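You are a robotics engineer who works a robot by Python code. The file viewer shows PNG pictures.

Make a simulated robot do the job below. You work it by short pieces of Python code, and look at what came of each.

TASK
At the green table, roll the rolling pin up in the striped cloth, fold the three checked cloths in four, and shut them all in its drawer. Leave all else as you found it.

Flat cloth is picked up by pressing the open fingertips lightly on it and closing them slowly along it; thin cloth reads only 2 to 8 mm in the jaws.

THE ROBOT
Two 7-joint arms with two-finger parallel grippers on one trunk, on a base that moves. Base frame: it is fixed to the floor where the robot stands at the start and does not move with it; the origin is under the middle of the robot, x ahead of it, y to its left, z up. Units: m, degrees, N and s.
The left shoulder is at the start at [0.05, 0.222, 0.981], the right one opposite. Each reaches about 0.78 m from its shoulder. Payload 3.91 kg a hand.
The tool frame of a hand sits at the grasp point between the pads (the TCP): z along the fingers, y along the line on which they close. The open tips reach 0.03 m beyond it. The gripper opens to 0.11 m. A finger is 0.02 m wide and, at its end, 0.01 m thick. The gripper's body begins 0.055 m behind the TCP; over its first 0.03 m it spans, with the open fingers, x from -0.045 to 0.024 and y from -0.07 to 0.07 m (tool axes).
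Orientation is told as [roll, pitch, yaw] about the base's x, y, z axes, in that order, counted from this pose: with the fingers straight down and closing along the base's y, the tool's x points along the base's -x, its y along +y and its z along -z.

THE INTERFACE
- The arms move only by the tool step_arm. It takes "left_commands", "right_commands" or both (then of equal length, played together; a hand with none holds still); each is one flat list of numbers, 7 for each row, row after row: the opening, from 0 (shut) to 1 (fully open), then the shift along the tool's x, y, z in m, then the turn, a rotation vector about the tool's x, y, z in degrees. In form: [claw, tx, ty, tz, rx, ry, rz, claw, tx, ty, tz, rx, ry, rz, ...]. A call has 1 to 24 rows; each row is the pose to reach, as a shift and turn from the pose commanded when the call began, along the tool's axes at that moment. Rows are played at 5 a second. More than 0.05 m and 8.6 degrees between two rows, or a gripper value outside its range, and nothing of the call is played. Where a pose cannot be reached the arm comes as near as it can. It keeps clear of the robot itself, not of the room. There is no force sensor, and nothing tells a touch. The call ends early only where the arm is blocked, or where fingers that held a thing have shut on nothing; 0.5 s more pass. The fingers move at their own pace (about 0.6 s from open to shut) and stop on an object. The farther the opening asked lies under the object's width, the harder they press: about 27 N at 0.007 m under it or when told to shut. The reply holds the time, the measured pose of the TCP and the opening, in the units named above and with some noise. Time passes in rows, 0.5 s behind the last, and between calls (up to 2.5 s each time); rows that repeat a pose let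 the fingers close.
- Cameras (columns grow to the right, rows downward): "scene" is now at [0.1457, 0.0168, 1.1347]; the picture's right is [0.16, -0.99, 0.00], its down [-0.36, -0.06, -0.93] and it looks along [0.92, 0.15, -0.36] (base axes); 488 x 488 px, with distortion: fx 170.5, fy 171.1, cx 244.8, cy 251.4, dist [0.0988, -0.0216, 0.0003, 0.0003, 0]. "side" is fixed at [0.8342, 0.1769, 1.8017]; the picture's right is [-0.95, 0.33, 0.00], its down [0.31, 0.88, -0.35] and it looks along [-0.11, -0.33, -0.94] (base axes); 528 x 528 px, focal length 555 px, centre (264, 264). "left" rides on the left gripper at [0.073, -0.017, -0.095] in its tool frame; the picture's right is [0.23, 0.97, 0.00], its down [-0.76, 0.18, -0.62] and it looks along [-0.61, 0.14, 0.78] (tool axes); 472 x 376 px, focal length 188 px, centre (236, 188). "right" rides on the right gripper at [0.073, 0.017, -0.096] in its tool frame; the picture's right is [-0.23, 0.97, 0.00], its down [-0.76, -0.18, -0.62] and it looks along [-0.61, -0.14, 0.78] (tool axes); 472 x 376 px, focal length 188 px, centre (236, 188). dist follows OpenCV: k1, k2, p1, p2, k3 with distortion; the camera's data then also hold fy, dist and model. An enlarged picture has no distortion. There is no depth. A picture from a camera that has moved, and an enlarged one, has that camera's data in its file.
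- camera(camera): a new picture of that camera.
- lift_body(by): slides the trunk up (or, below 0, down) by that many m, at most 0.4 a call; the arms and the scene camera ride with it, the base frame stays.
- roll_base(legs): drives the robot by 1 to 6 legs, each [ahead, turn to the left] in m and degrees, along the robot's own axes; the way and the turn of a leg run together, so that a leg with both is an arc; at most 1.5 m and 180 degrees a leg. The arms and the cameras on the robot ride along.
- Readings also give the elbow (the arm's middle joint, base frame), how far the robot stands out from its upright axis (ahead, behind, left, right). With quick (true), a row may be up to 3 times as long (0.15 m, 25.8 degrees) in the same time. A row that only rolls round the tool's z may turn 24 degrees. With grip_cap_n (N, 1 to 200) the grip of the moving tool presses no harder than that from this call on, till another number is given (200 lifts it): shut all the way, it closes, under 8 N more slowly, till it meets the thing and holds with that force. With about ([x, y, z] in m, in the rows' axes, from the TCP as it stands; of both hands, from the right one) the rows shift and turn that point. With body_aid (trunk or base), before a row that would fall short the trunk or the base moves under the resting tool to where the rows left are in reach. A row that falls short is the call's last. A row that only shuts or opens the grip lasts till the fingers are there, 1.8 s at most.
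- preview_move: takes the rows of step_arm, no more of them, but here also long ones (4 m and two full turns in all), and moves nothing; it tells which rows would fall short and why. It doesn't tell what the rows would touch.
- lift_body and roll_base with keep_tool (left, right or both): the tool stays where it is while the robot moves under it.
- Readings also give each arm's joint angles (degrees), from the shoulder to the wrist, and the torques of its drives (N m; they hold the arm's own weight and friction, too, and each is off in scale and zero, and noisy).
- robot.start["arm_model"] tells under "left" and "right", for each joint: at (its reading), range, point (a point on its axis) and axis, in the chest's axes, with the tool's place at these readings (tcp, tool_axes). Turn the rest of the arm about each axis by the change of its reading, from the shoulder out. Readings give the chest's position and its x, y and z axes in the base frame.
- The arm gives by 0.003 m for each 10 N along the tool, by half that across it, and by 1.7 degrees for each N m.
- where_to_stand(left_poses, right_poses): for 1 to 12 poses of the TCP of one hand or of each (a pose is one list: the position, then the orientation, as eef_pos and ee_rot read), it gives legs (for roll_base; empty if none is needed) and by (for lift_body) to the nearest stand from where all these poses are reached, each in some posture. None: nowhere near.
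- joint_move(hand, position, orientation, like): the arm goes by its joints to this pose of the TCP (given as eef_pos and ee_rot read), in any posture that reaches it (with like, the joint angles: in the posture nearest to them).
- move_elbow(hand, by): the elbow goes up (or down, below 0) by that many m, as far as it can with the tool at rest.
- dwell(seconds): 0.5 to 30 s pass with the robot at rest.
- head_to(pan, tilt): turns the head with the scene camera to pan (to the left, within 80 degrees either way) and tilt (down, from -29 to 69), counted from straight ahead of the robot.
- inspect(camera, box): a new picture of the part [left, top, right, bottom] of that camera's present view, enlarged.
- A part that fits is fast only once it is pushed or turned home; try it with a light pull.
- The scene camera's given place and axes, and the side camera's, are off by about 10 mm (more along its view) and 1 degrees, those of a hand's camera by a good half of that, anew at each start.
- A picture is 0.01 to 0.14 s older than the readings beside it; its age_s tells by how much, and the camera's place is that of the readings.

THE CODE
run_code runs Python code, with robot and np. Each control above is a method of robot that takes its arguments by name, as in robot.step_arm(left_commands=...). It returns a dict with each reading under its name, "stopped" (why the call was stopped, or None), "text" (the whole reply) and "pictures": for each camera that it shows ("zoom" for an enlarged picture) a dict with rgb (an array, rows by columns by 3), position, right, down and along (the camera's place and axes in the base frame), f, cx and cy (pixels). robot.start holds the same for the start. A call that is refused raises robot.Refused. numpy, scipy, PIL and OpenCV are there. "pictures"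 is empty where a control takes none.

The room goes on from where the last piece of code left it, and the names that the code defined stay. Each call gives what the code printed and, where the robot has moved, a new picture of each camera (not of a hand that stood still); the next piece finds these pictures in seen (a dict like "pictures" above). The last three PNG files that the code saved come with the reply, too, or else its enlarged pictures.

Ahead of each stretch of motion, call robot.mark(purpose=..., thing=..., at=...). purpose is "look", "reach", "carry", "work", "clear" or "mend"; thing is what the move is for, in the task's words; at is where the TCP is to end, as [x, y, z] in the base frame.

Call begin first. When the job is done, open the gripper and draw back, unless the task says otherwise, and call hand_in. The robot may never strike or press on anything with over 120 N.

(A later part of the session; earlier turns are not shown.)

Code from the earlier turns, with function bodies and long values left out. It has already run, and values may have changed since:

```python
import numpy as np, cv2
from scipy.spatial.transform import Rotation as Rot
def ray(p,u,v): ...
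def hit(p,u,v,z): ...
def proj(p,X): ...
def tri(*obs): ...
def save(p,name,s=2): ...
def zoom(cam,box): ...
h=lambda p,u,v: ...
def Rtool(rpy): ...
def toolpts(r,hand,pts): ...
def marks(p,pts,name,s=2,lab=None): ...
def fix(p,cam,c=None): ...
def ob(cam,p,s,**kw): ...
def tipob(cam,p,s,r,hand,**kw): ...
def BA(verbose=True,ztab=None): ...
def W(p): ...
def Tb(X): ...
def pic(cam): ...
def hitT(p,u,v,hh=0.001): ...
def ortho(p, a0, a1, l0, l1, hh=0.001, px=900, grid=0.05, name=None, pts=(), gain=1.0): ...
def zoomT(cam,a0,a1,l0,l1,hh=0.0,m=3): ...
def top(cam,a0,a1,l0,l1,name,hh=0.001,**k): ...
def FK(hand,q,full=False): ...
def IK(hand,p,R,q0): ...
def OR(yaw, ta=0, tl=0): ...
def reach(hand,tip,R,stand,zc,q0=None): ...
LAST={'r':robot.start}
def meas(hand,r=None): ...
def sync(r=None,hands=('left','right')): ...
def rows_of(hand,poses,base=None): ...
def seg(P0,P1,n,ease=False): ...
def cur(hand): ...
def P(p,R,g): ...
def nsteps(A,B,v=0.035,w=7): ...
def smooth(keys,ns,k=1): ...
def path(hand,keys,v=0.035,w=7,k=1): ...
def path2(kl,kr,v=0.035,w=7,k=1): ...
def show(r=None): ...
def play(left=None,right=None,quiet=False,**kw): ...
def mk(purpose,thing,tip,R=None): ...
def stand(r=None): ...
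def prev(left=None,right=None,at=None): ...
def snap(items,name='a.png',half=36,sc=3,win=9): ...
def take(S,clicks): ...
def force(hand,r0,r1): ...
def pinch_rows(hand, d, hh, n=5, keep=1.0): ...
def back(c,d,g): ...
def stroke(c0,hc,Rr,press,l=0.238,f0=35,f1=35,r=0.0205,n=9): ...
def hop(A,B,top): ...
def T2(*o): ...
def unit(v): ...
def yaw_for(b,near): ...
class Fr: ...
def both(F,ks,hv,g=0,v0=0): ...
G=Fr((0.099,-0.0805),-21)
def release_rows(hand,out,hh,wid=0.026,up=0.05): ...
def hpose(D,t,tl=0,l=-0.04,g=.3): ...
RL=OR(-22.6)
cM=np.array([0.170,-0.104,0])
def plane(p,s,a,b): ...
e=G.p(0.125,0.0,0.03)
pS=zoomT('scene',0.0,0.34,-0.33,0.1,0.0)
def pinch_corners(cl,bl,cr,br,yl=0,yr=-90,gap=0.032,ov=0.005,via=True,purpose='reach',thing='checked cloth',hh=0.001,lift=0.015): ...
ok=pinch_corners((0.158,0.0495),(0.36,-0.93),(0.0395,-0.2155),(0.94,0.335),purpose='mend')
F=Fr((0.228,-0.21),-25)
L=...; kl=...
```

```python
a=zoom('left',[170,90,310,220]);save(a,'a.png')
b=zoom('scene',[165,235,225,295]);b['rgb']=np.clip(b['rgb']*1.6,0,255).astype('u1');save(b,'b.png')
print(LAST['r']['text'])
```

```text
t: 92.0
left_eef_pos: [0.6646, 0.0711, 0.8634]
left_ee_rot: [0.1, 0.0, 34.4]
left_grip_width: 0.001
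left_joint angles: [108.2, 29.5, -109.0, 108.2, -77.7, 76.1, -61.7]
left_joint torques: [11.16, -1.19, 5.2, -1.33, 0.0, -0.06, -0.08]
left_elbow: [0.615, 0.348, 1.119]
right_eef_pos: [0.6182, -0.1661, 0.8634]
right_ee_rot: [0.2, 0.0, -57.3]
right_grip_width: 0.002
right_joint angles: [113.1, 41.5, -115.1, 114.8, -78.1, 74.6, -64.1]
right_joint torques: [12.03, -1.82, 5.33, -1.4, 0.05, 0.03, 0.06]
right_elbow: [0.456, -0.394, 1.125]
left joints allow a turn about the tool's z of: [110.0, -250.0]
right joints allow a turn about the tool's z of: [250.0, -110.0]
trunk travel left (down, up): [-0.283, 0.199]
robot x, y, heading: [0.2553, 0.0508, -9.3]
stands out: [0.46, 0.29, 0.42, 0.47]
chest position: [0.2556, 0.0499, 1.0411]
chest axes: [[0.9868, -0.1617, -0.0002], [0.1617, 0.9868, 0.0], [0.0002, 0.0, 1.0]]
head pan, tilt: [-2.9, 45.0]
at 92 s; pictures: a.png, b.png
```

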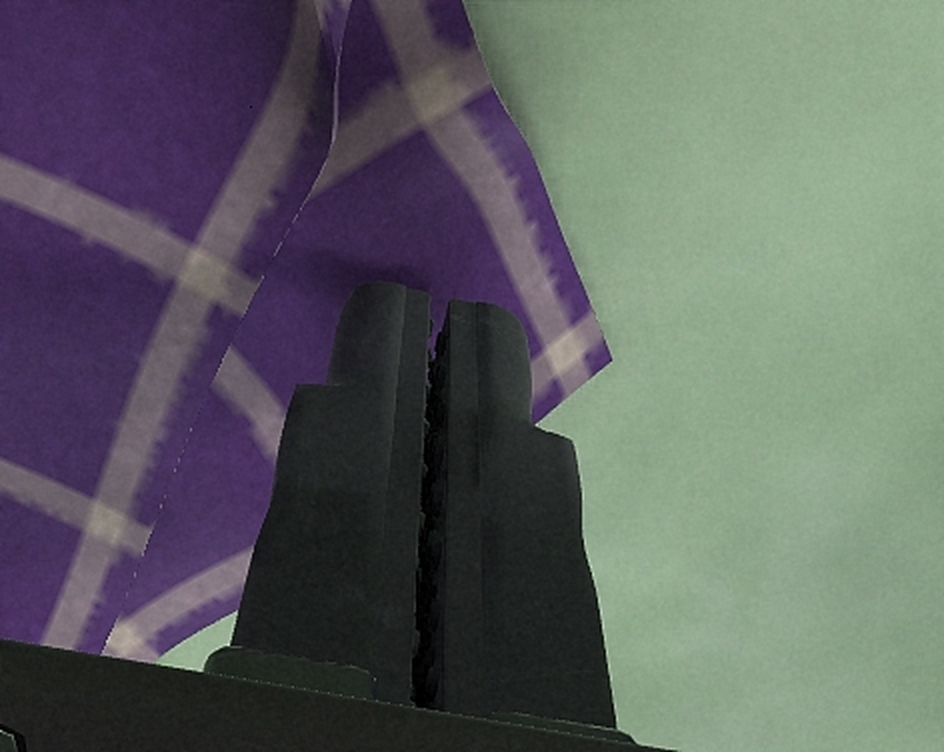

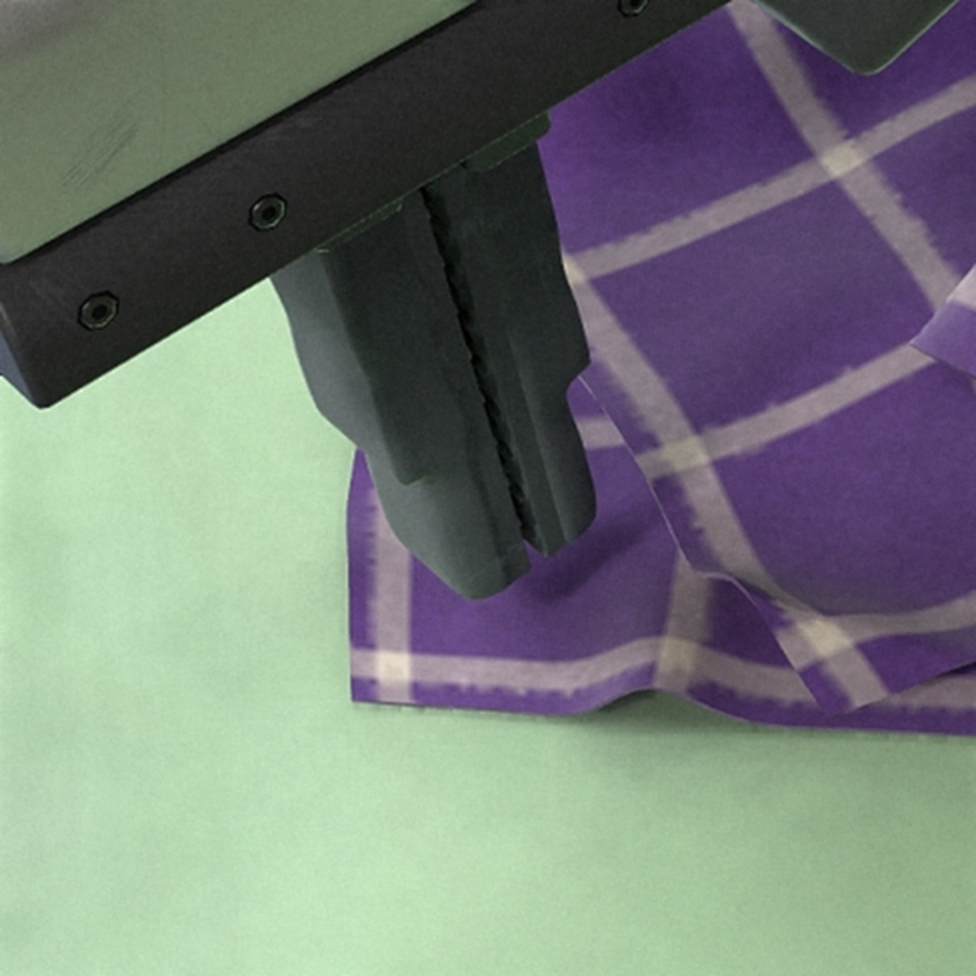

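```python
c=hitT(fix(a,'left'),611/2,360/2);print(c)
bl=unit([0.36,-0.93,0]);gap=0.039;g0=gap/.11;pl=np.r_[c[:2],0]+bl*(gap/2+0.009);Rl=cur('left')[1]
L=[P(pl+[0,0,0.014],Rl,g0),P(pl+[0,0,0.006],Rl,g0),P(pl+[0,0,0.0005],Rl,g0)]
mk('mend','checked cloth',pl);play(L,quiet=True)
L=pinch_rows('left',bl,0.0005,n=6,keep=0);L+=[P(L[-1][0]+[0,0,0.016],Rl,0)];play(L)
save(zoom('left',[170,90,310,220]),'a.png')
```

```text
[0.1613 0.0431 0.001 ]
left tip [0.1711 0.0164 0.0165] err mm [-0.5 -0.2  0. ] deg 0.4 w 0.0007 q [ 108   30 -108  108  -78   76  -62] tq [11.12, -1.09, 4.94, -1.3, 0.06, 0.0, -0.12]
right tip [ 0.0719 -0.2039  0.0155] err mm [-0.5 -0.1 -0.5] deg 0.3 w 0.002 q [ 113   42 -115  115  -78   75  -64] tq [12.3, -1.21, 5.23, -1.32, 0.07, 0.0, 0.06]
t 100.6 stopped None chest [0.2552, 0.0499, 1.0412]
at 101 s; pictures: scene, side, a.png
```

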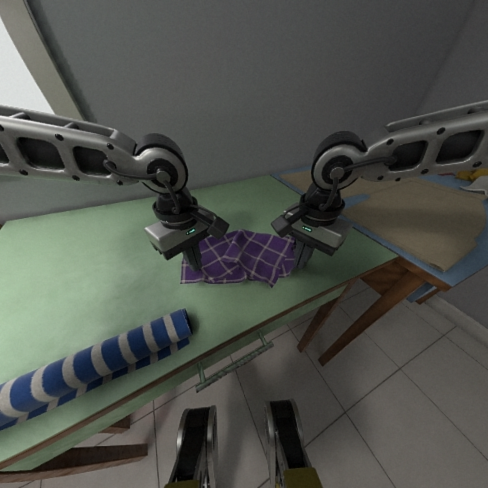

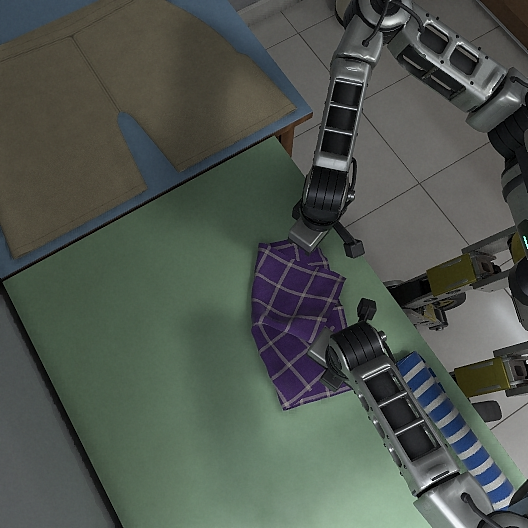

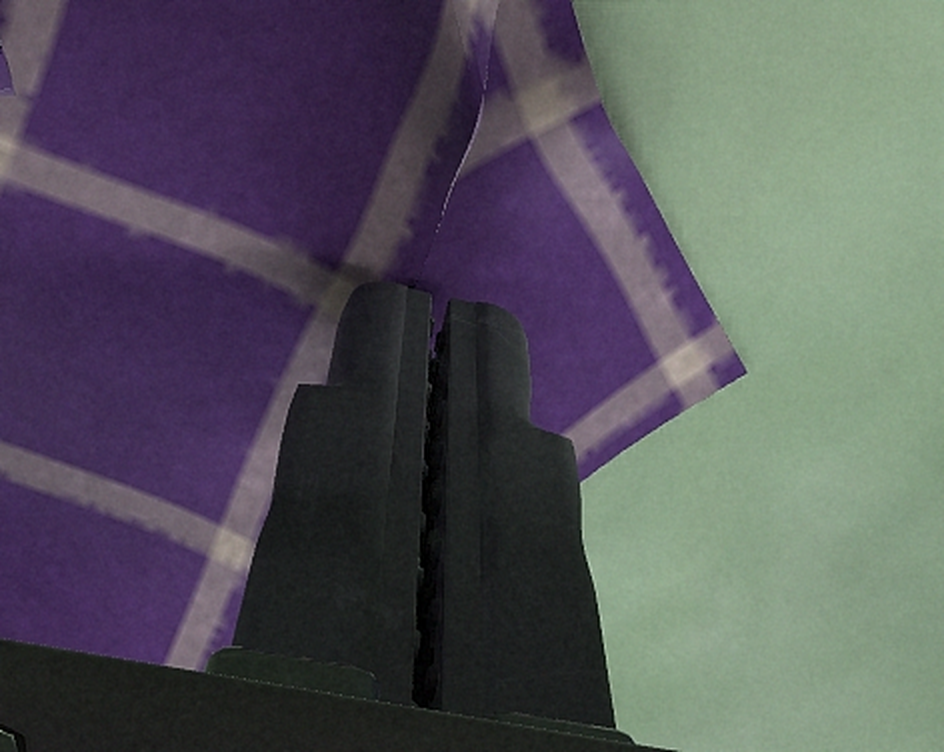

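```python
a=zoom('left',[170,90,310,220]);pa=fix(a,'left')
c=hitT(pa,746/2,373/2,0.002);e1=hitT(pa,600/2,100/2,0.002)-c;e2=hitT(pa,582/2,481/2,0.002)-c;bl=unit(unit(e1)+unit(e2));print(c,bl)
def lean(R,b,deg):
    # lower the finger that lies against b (the outer one)
    ax=np.cross([0,0,1.],b);return Rot.from_rotvec(-ax*np.radians(deg)).as_matrix()@R
gap=0.035;g0=gap/.11;pl=np.r_[c[:2],0]+bl*(gap/2-0.002);Rl=lean(OR(yaw_for(bl,0)),bl,0.8)
y=Rl[:,1]*np.sign(Rl[:,1]@bl);print('inner minus outer height',y[2]*gap)
L=[P(pl+[0,0,0.014],Rl,g0),P(pl+[0,0,0.006],Rl,g0),P(pl+[0,0,0.0],Rl,g0)]
mk('mend','checked cloth',pl);play(L);save(zoom('left',[170,90,310,220]),'b.png')
L=pinch_rows('left',bl,0.0,n=7,keep=0.6);L+=[P(L[-1][0]+[0,0,0.016],Rl,0)];play(L)
save(zoom('left',[170,90,310,220]),'a.png')
```

```text
[0.152  0.0604 0.002 ] [ 0.4381 -0.8989  0.    ]
inner minus outer height 0.0004886763118700846
left tip [0.1586 0.046  0.0028] err mm [-0.2 -0.5  2.8] deg 0.4 w 0.0347 q [ 108   36 -110  116  -82   74  -54] tq [8.31, -1.86, 3.36, -0.56, 0.0, -0.2, -0.03]
right tip [ 0.0717 -0.2039  0.016 ] err mm [-0.7 -0.1  0. ] deg 0.3 w 0.002 q [ 113   42 -115  115  -78   75  -64] tq [11.88, -1.75, 5.23, -1.26, 0.04, -0.01, 0.09]
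t 101.5 stopped None chest [0.2549, 0.05, 1.0414]
left tip [0.1629 0.0381 0.0164] err mm [ 0.1 -0.   0.4] deg 0.1 w 0.0017 q [ 110   34 -110  114  -79   75  -56] tq [10.91, -1.51, 4.93, -1.19, 0.07, 0.02, -0.1]
right tip [ 0.0721 -0.2039  0.0158] err mm [-0.3 -0.2 -0.2] deg 0.3 w 0.002 q [ 113   42 -115  115  -78   75  -64] tq [11.98, -0.97, 5.2, -1.4, 0.07, -0.03, 0.06]
t 103.9 stopped None chest [0.2554, 0.0499, 1.0408]
at 104 s; pictures: scene, left, side, b.png, a.png
```

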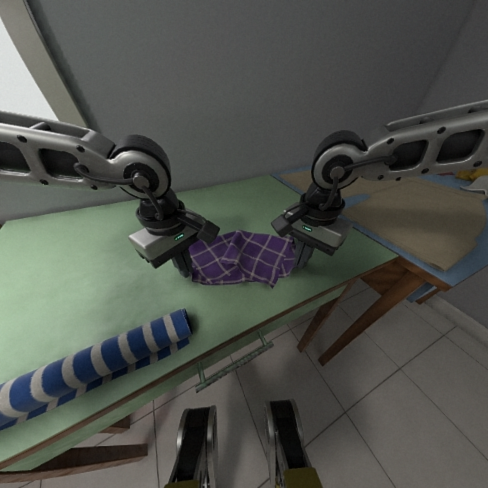

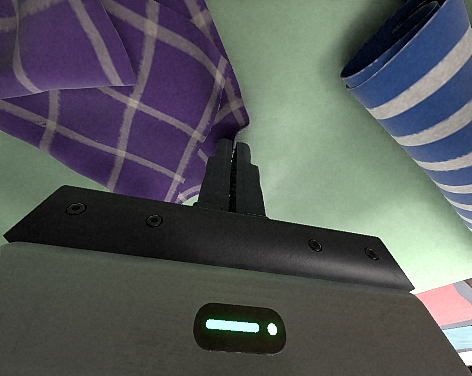

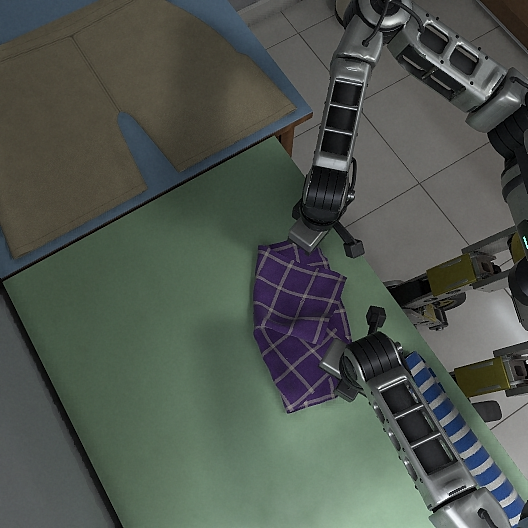

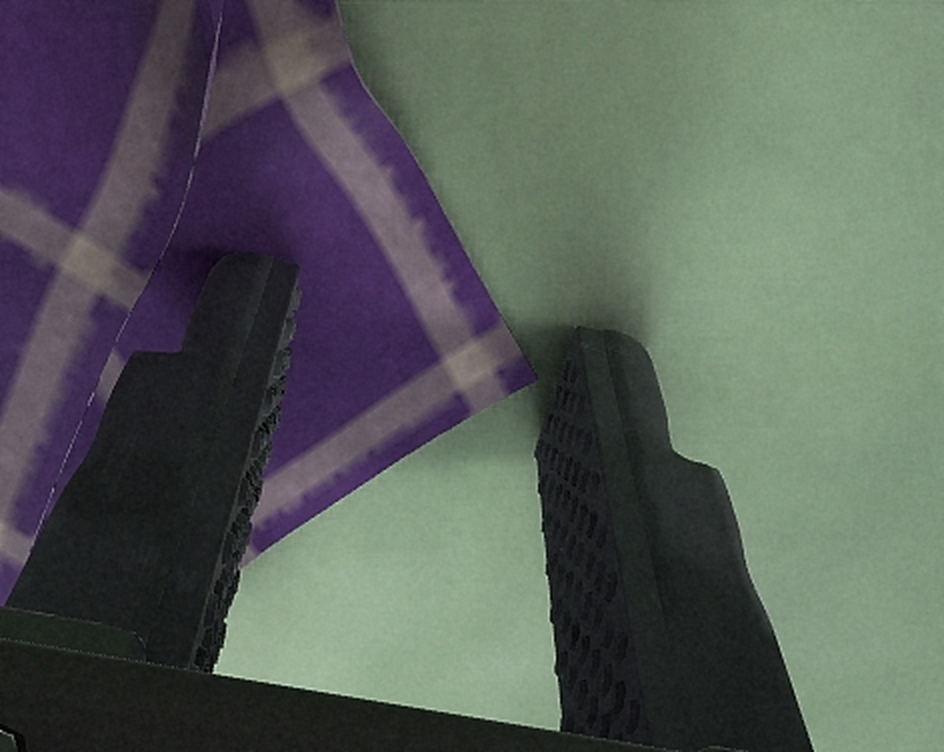

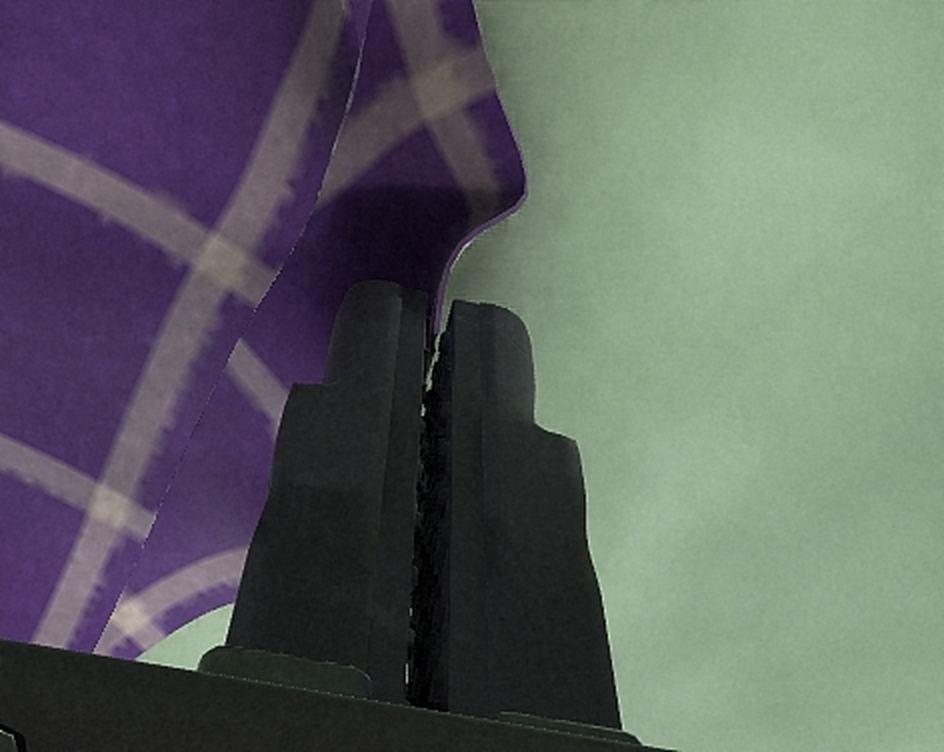

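```python
kl,kr=both(F,[(-0.16,0.13,42,5),(-0.17,0.32,38,10)],0.133)
kl[0]=P(kl[0][0]+[0,0.045,0],kl[0][1],0);kr[0]=P(kr[0][0]+[0.003,0.05,0],kr[0][1],0)
L,R_=path2(kl,kr,v=0.03,k=2)
print([round(float(np.linalg.norm(a[0]-b[0])),3) for a,b in zip(L,R_)])
if 'every row' in prev(L,R_):
    mk('work','checked cloth',L[-1][0]);play(L,R_)
```

```text
[0.258, 0.259, 0.259, 0.26, 0.26, 0.261, 0.262, 0.263, 0.264, 0.264, 0.265, 0.266]
every row is in reach
left tip [ 0.13   -0.0177  0.3208] err mm [-0.1 -0.   0.8] deg 0.3 w 0.0017 q [136  18 -87  84 -57 106 -73] tq [9.04, 0.46, 3.67, -2.74, -0.17, -0.08, -0.13]
right tip [ 0.018  -0.2584  0.3203] err mm [0.2 0.3 0.3] deg 0.2 w 0.002 q [144  48 -97  97 -57 111 -86] tq [8.52, -3.72, 3.71, -2.93, -0.12, -0.09, 0.13]
t 106.8 stopped None chest [0.2556, 0.0501, 1.0416]
at 107 s; pictures: scene, right, left, side
```

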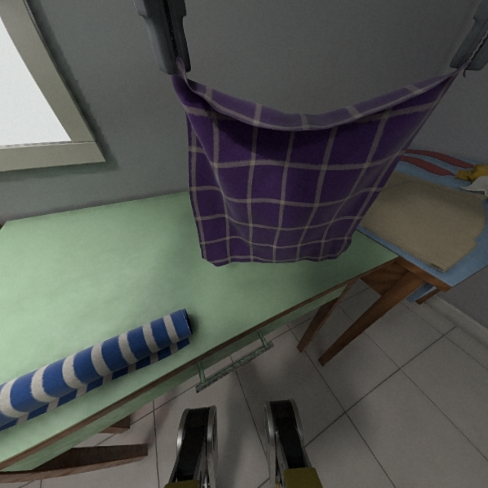

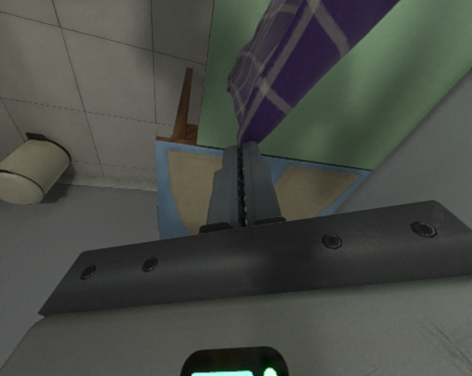

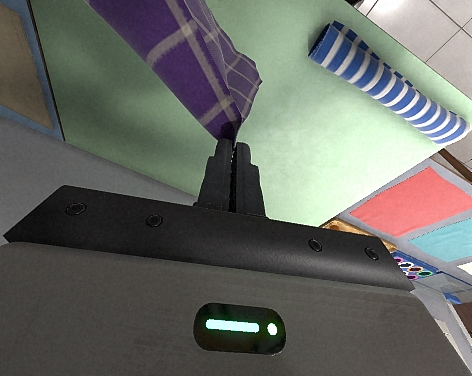

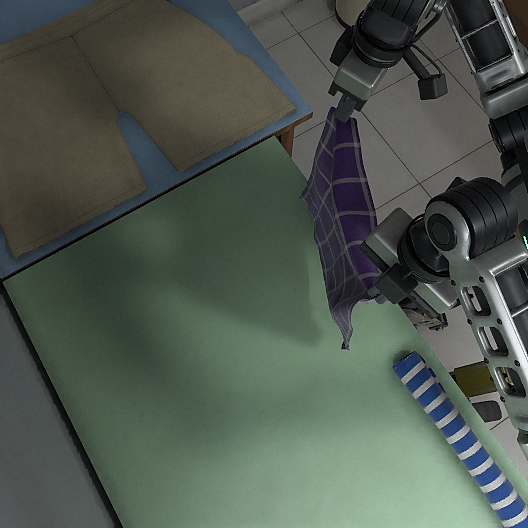

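```python
kl,kr=both(F,[(-0.152,0.30,36,10),(-0.06,0.215,35,10),(0.045,0.135,35,10)],0.139)
L,R_=path2(kl,kr,v=0.022)
if 'every row' in prev(L,R_):
    mk('work','checked cloth',L[-1][0]);play(L,R_)
    pS=zoomT('scene',0.0,0.34,-0.42,0.03,0.0);save(pS,'a.png');ortho(pS,-0.02,0.34,-0.42,0.03,px=1125,name='b.png',gain=1.5)
```

```text
every row is in reach
left tip [ 0.327  -0.1035  0.1349] err mm [-0.5 -0.5 -0.1] deg 0.1 w 0.0017 q [ 109    4 -100   48  -77   88 -104] tq [14.99, 2.19, 3.45, -1.47, -0.2, -0.35, -0.05]
right tip [ 0.2101 -0.3557  0.1346] err mm [ 0.  -0.7 -0.4] deg 0.3 w 0.002 q [ 114   34 -108   68  -76   86 -110] tq [14.8, -1.53, 5.14, -1.63, -0.1, -0.19, 0.09]
t 113.0 stopped None chest [0.2553, 0.0499, 1.0406]
at 113 s; pictures: scene, right, left, side, a.png, b.png
```

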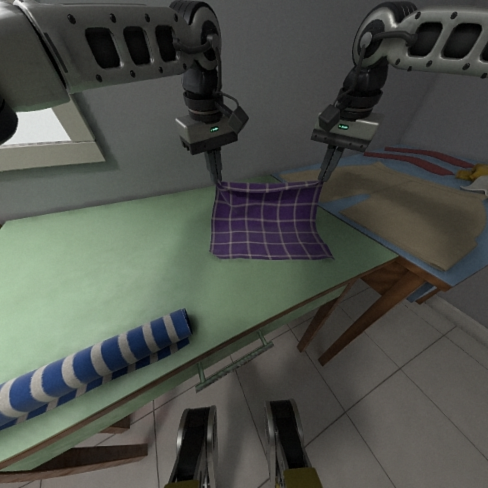

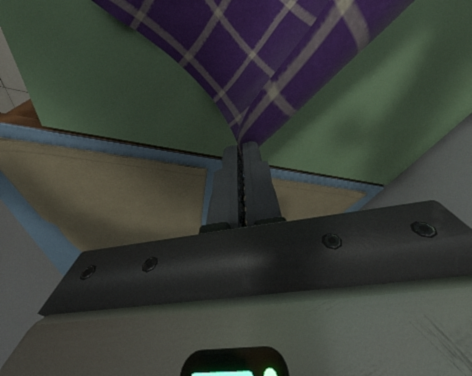

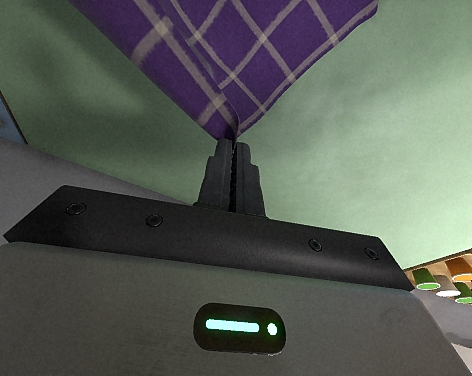

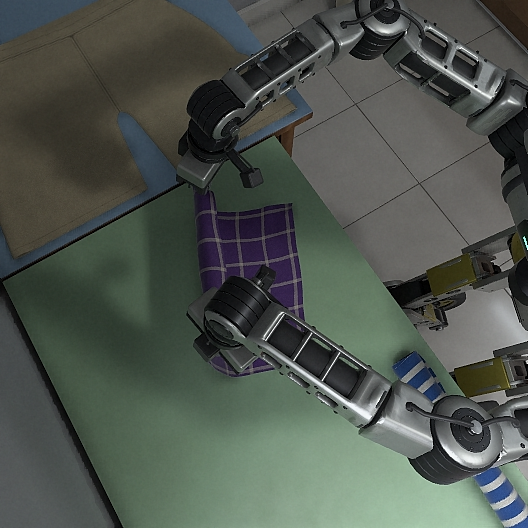

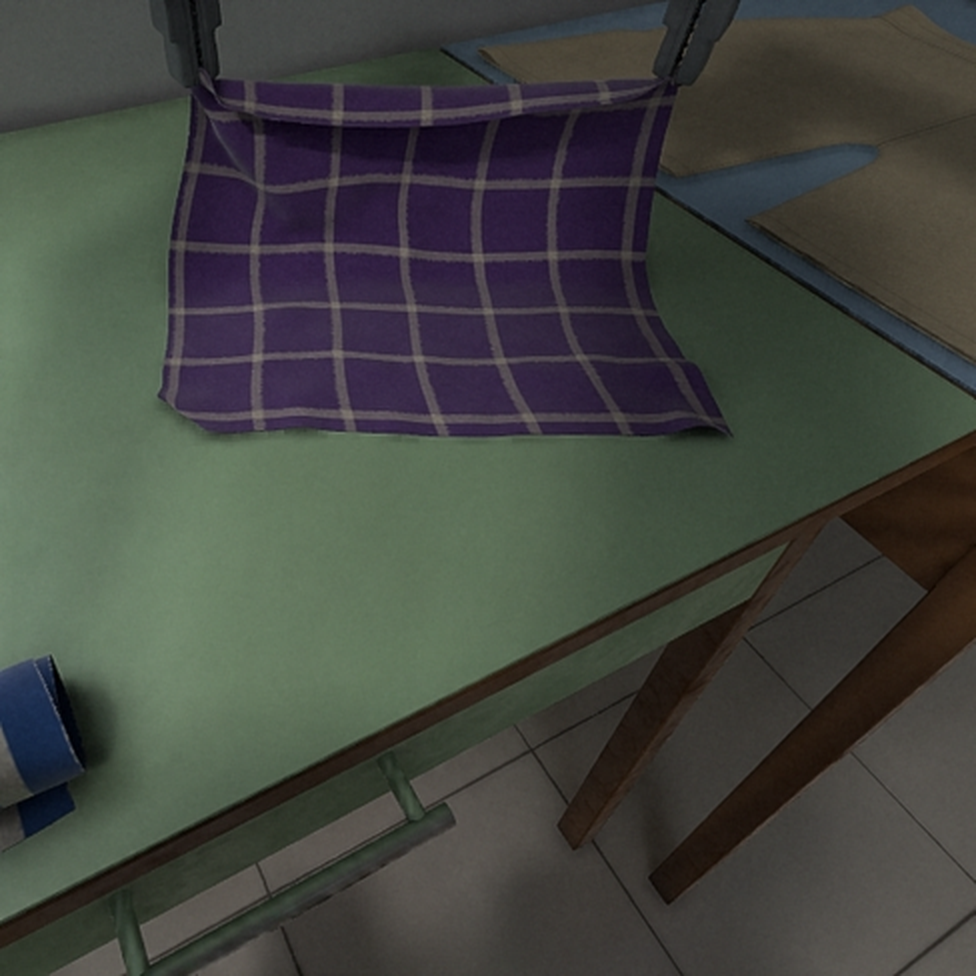

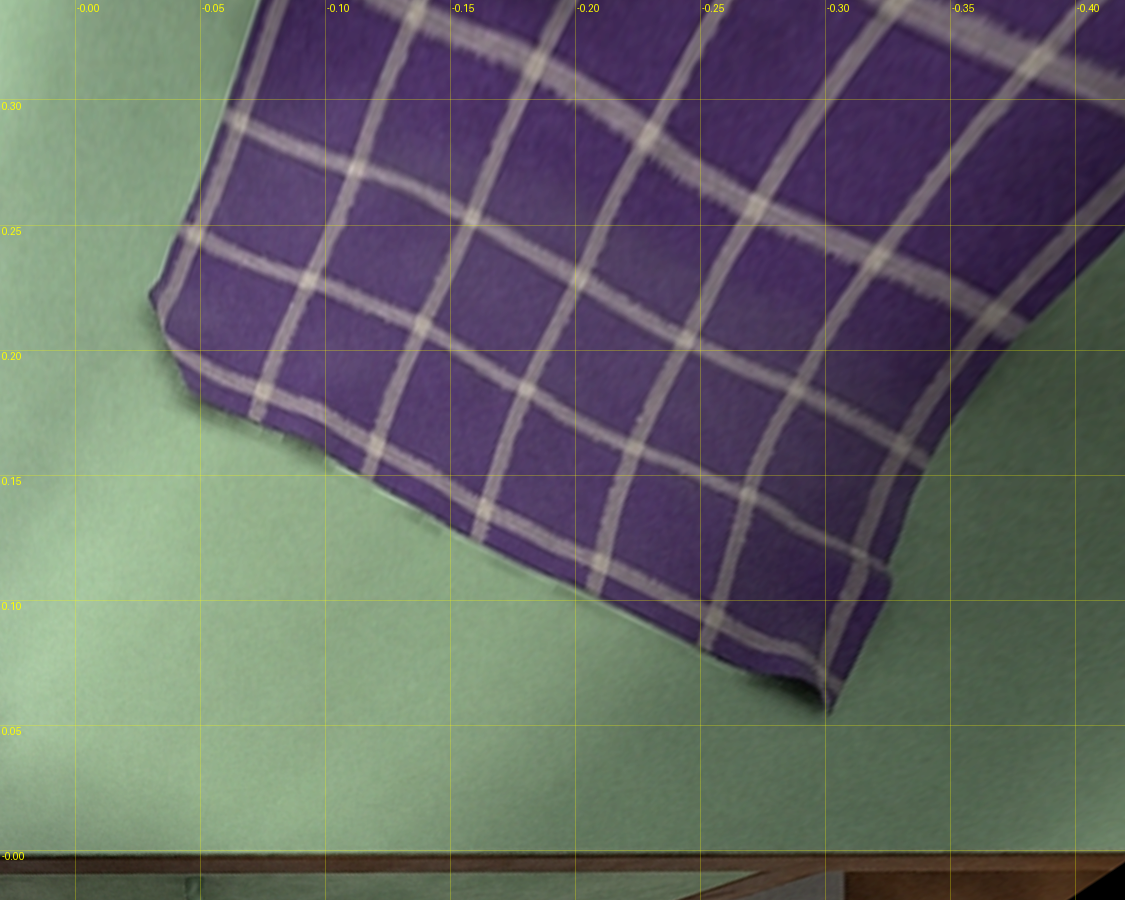

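```python
pD=fix(zoom('side',[150,160,310,320]),'side');pD['rgb']=np.clip(pD['rgb']*1.7,0,255).astype('u1');save(pD,'a.png')
pA=fix(zoom('scene',[205,160,335,230]),'scene');pA['rgb']=np.clip(pA['rgb']*1.9,0,255).astype('u1');save(pA,'b.png')
save(np.clip(np.hstack([pic('left')['rgb'],pic('right')['rgb']])*1.5,0,255).astype('u1'),'c.png',1)
```

```text
at 114 s; pictures: a.png, b.png, c.png
```

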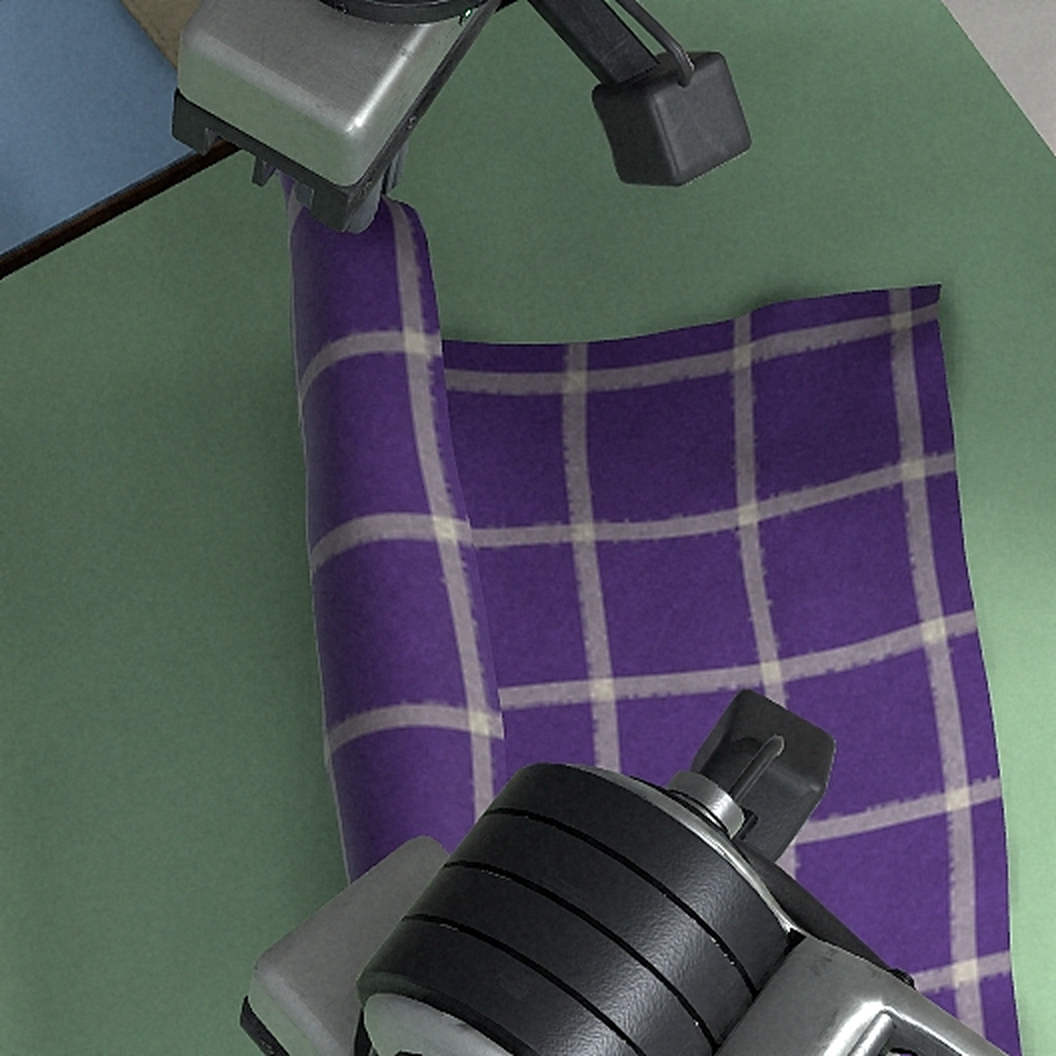

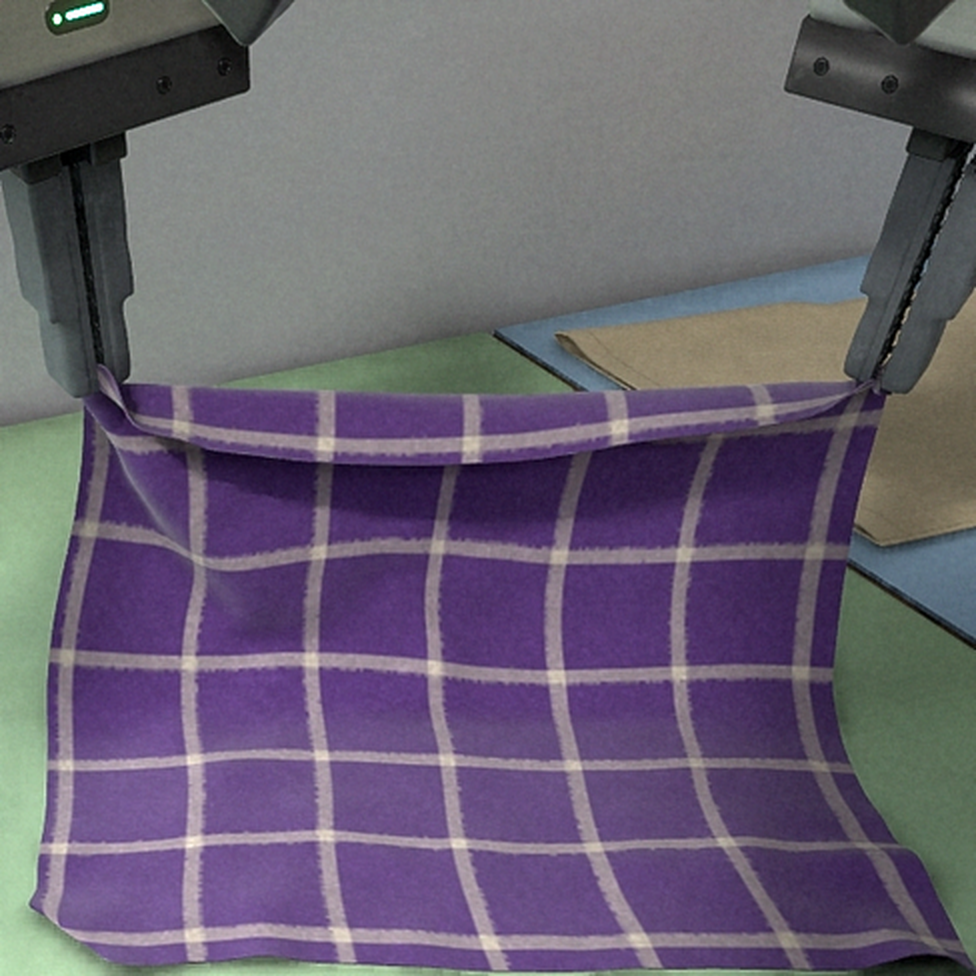

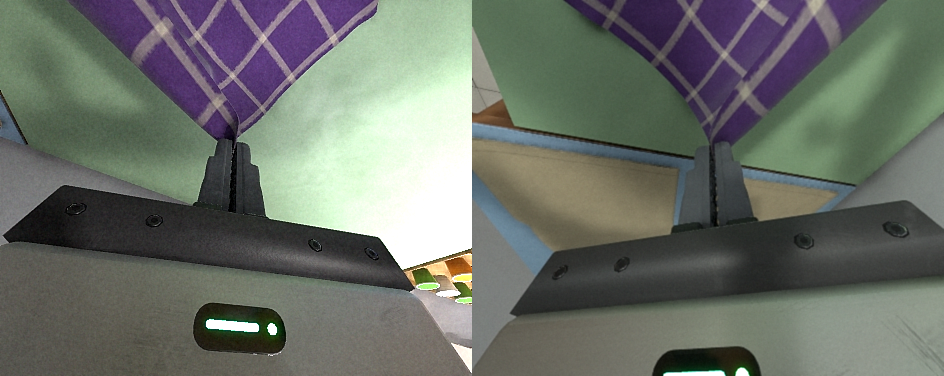

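```python
G=Fr((0.1265,-0.1615),-26)
print(G.inv(cur('left')[0]),G.inv(cur('right')[0]))
def foldback(G,uL,uR,v0L,v0R,v1L,v1R,y0L,y0R,y1L=44,y1R=-44):
    ks=[(0.155,0.134,9),(0.13,0.131,8),(0.102,0.123,7),(0.075,0.109,6),(0.05,0.090,5),(0.029,0.068,4),(0.012,0.046,2),(0.002,0.027,1),(0.0,0.013,0)]
    L=[G.P(u+uL,v0L+(v1L-v0L)*i/8,hh,y0L+(y1L-y0L)*i/8,0,t) for i,(u,hh,t) in enumerate(ks)]
    R_=[G.P(u+uR,v0R+(v1R-v0R)*i/8,hh,y0R+(y1R-y0R)*i/8,0,t) for i,(u,hh,t) in enumerate(ks)]
    return L,R_
L,R_=foldback(G,0.019,0.022,0.139,-0.138,0.137,-0.137,37,-35)
if 'every row' in prev(L,R_):
    mk('work','checked cloth',L[-1][0]);play(L,R_)
    pS=zoomT('scene',0.0,0.34,-0.42,0.03,0.0);pS['rgb']=np.clip(pS['rgb']*1.5,0,255).astype('u1');save(pS,'a.png')
    save(np.clip(np.hstack([pic('left')['rgb'],pic('right')['rgb']])*1.4,0,255).astype('u1'),'c.png',1)
```

```text
[0.1551 0.1407 0.135 ] [ 0.1599 -0.1373  0.135 ]
every row is in reach
left tip [ 0.2039 -0.0468  0.013 ] err mm [ 0.3 -0.2  0. ] deg 0.1 w 0.0017 q [ 103   18 -106   90  -77   79  -71] tq [12.61, -0.33, 5.25, -1.36, 0.07, 0.04, -0.12]
right tip [ 0.0858 -0.2947  0.0128] err mm [-0.5 -0.4 -0.2] deg 0.3 w 0.002 q [ 111   50 -115  105  -80   78  -82] tq [12.38, -2.3, 5.57, -0.99, 0.07, -0.07, 0.11]
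t 115.7 stopped None chest [0.2554, 0.0499, 1.0413]
at 116 s; pictures: scene, right, left, side, a.png, c.png
```

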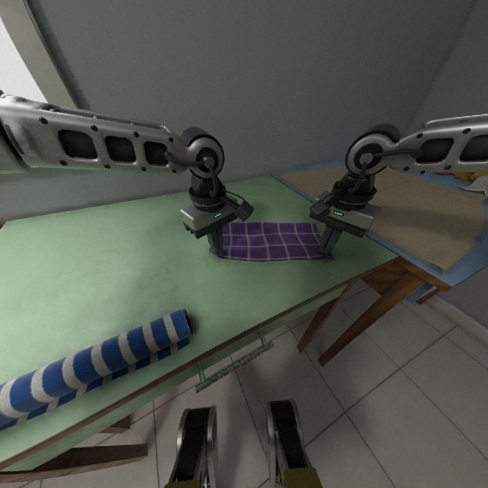

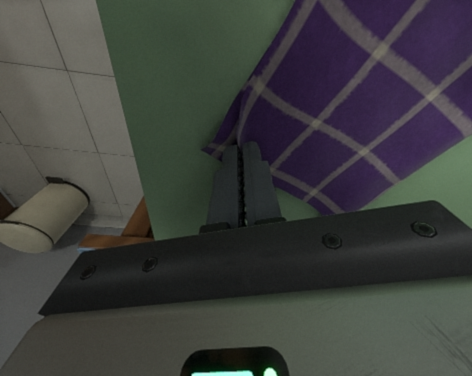

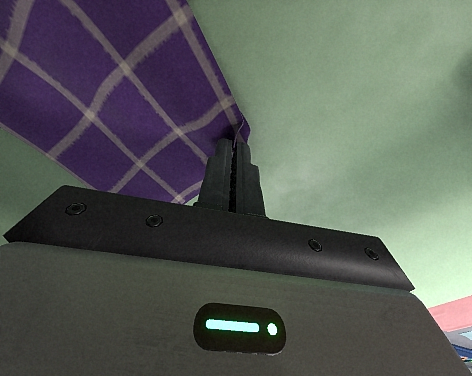

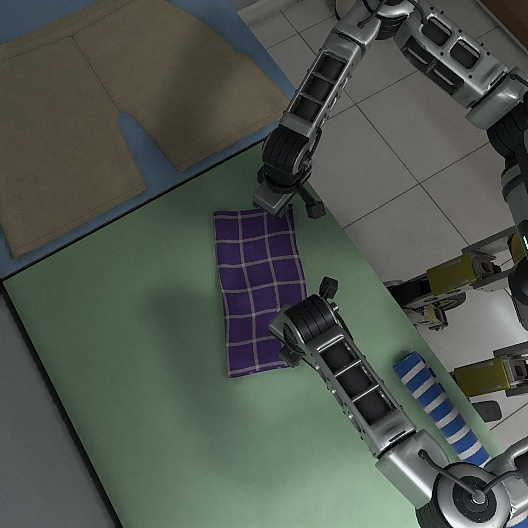

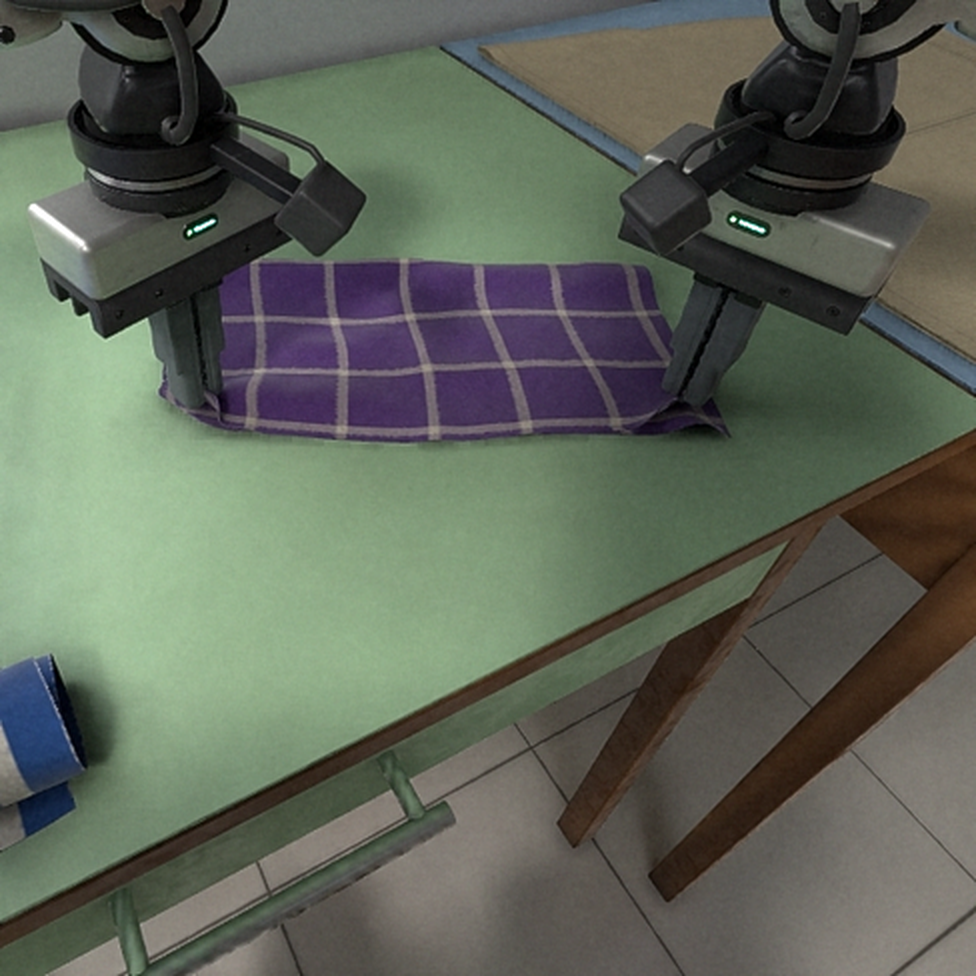

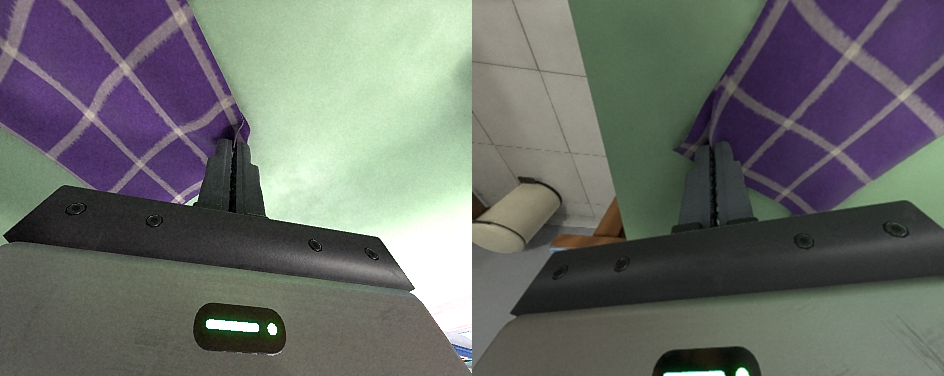

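```python
L=release_rows('left',G.R@unit([-1,1,0]),0.0055,up=0.04);R_=release_rows('right',G.R@unit([-1,-1,0]),0.0055,up=0.04)
kl=[L[-1],P([0.285,0.06,0.10],OR(-35),.32)];kr=[R_[-1],P([0.12,-0.17,0.085],OR(-120),.32)]
L+=smooth(kl,[9]);R_+=smooth(kr,[9])
if 'every row' in prev(L,R_):
    mk('clear','checked cloth',L[-1][0]);play(L,R_)
    pS=top('scene',0.13,0.37,-0.2,0.04,'a.png',hh=0.003,gain=1.5,grid=0.02,px=960)
    pD=top('side',0.0,0.38,-0.4,0.04,'b.png',hh=0.003,gain=1.5,px=1100)
```

```text
every row is in reach
left tip [0.2852 0.0597 0.0997] err mm [ 0.2 -0.3 -0.3] deg 0.2 w 0.0347 q [ 109   36 -100   86  -74   92 -143] tq [12.29, -1.99, 5.16, -1.26, -0.04, -0.08, -0.03]
right tip [ 0.1199 -0.1696  0.0846] err mm [-0.1  0.4 -0.4] deg 0.3 w 0.035 q [ 118   30 -110  102  -67   81  -17] tq [12.48, -0.13, 5.3, -2.19, 0.04, -0.04, 0.03]
t 119.0 stopped None chest [0.2554, 0.0498, 1.041]
at 119 s; pictures: scene, right, left, side, a.png, b.png
```

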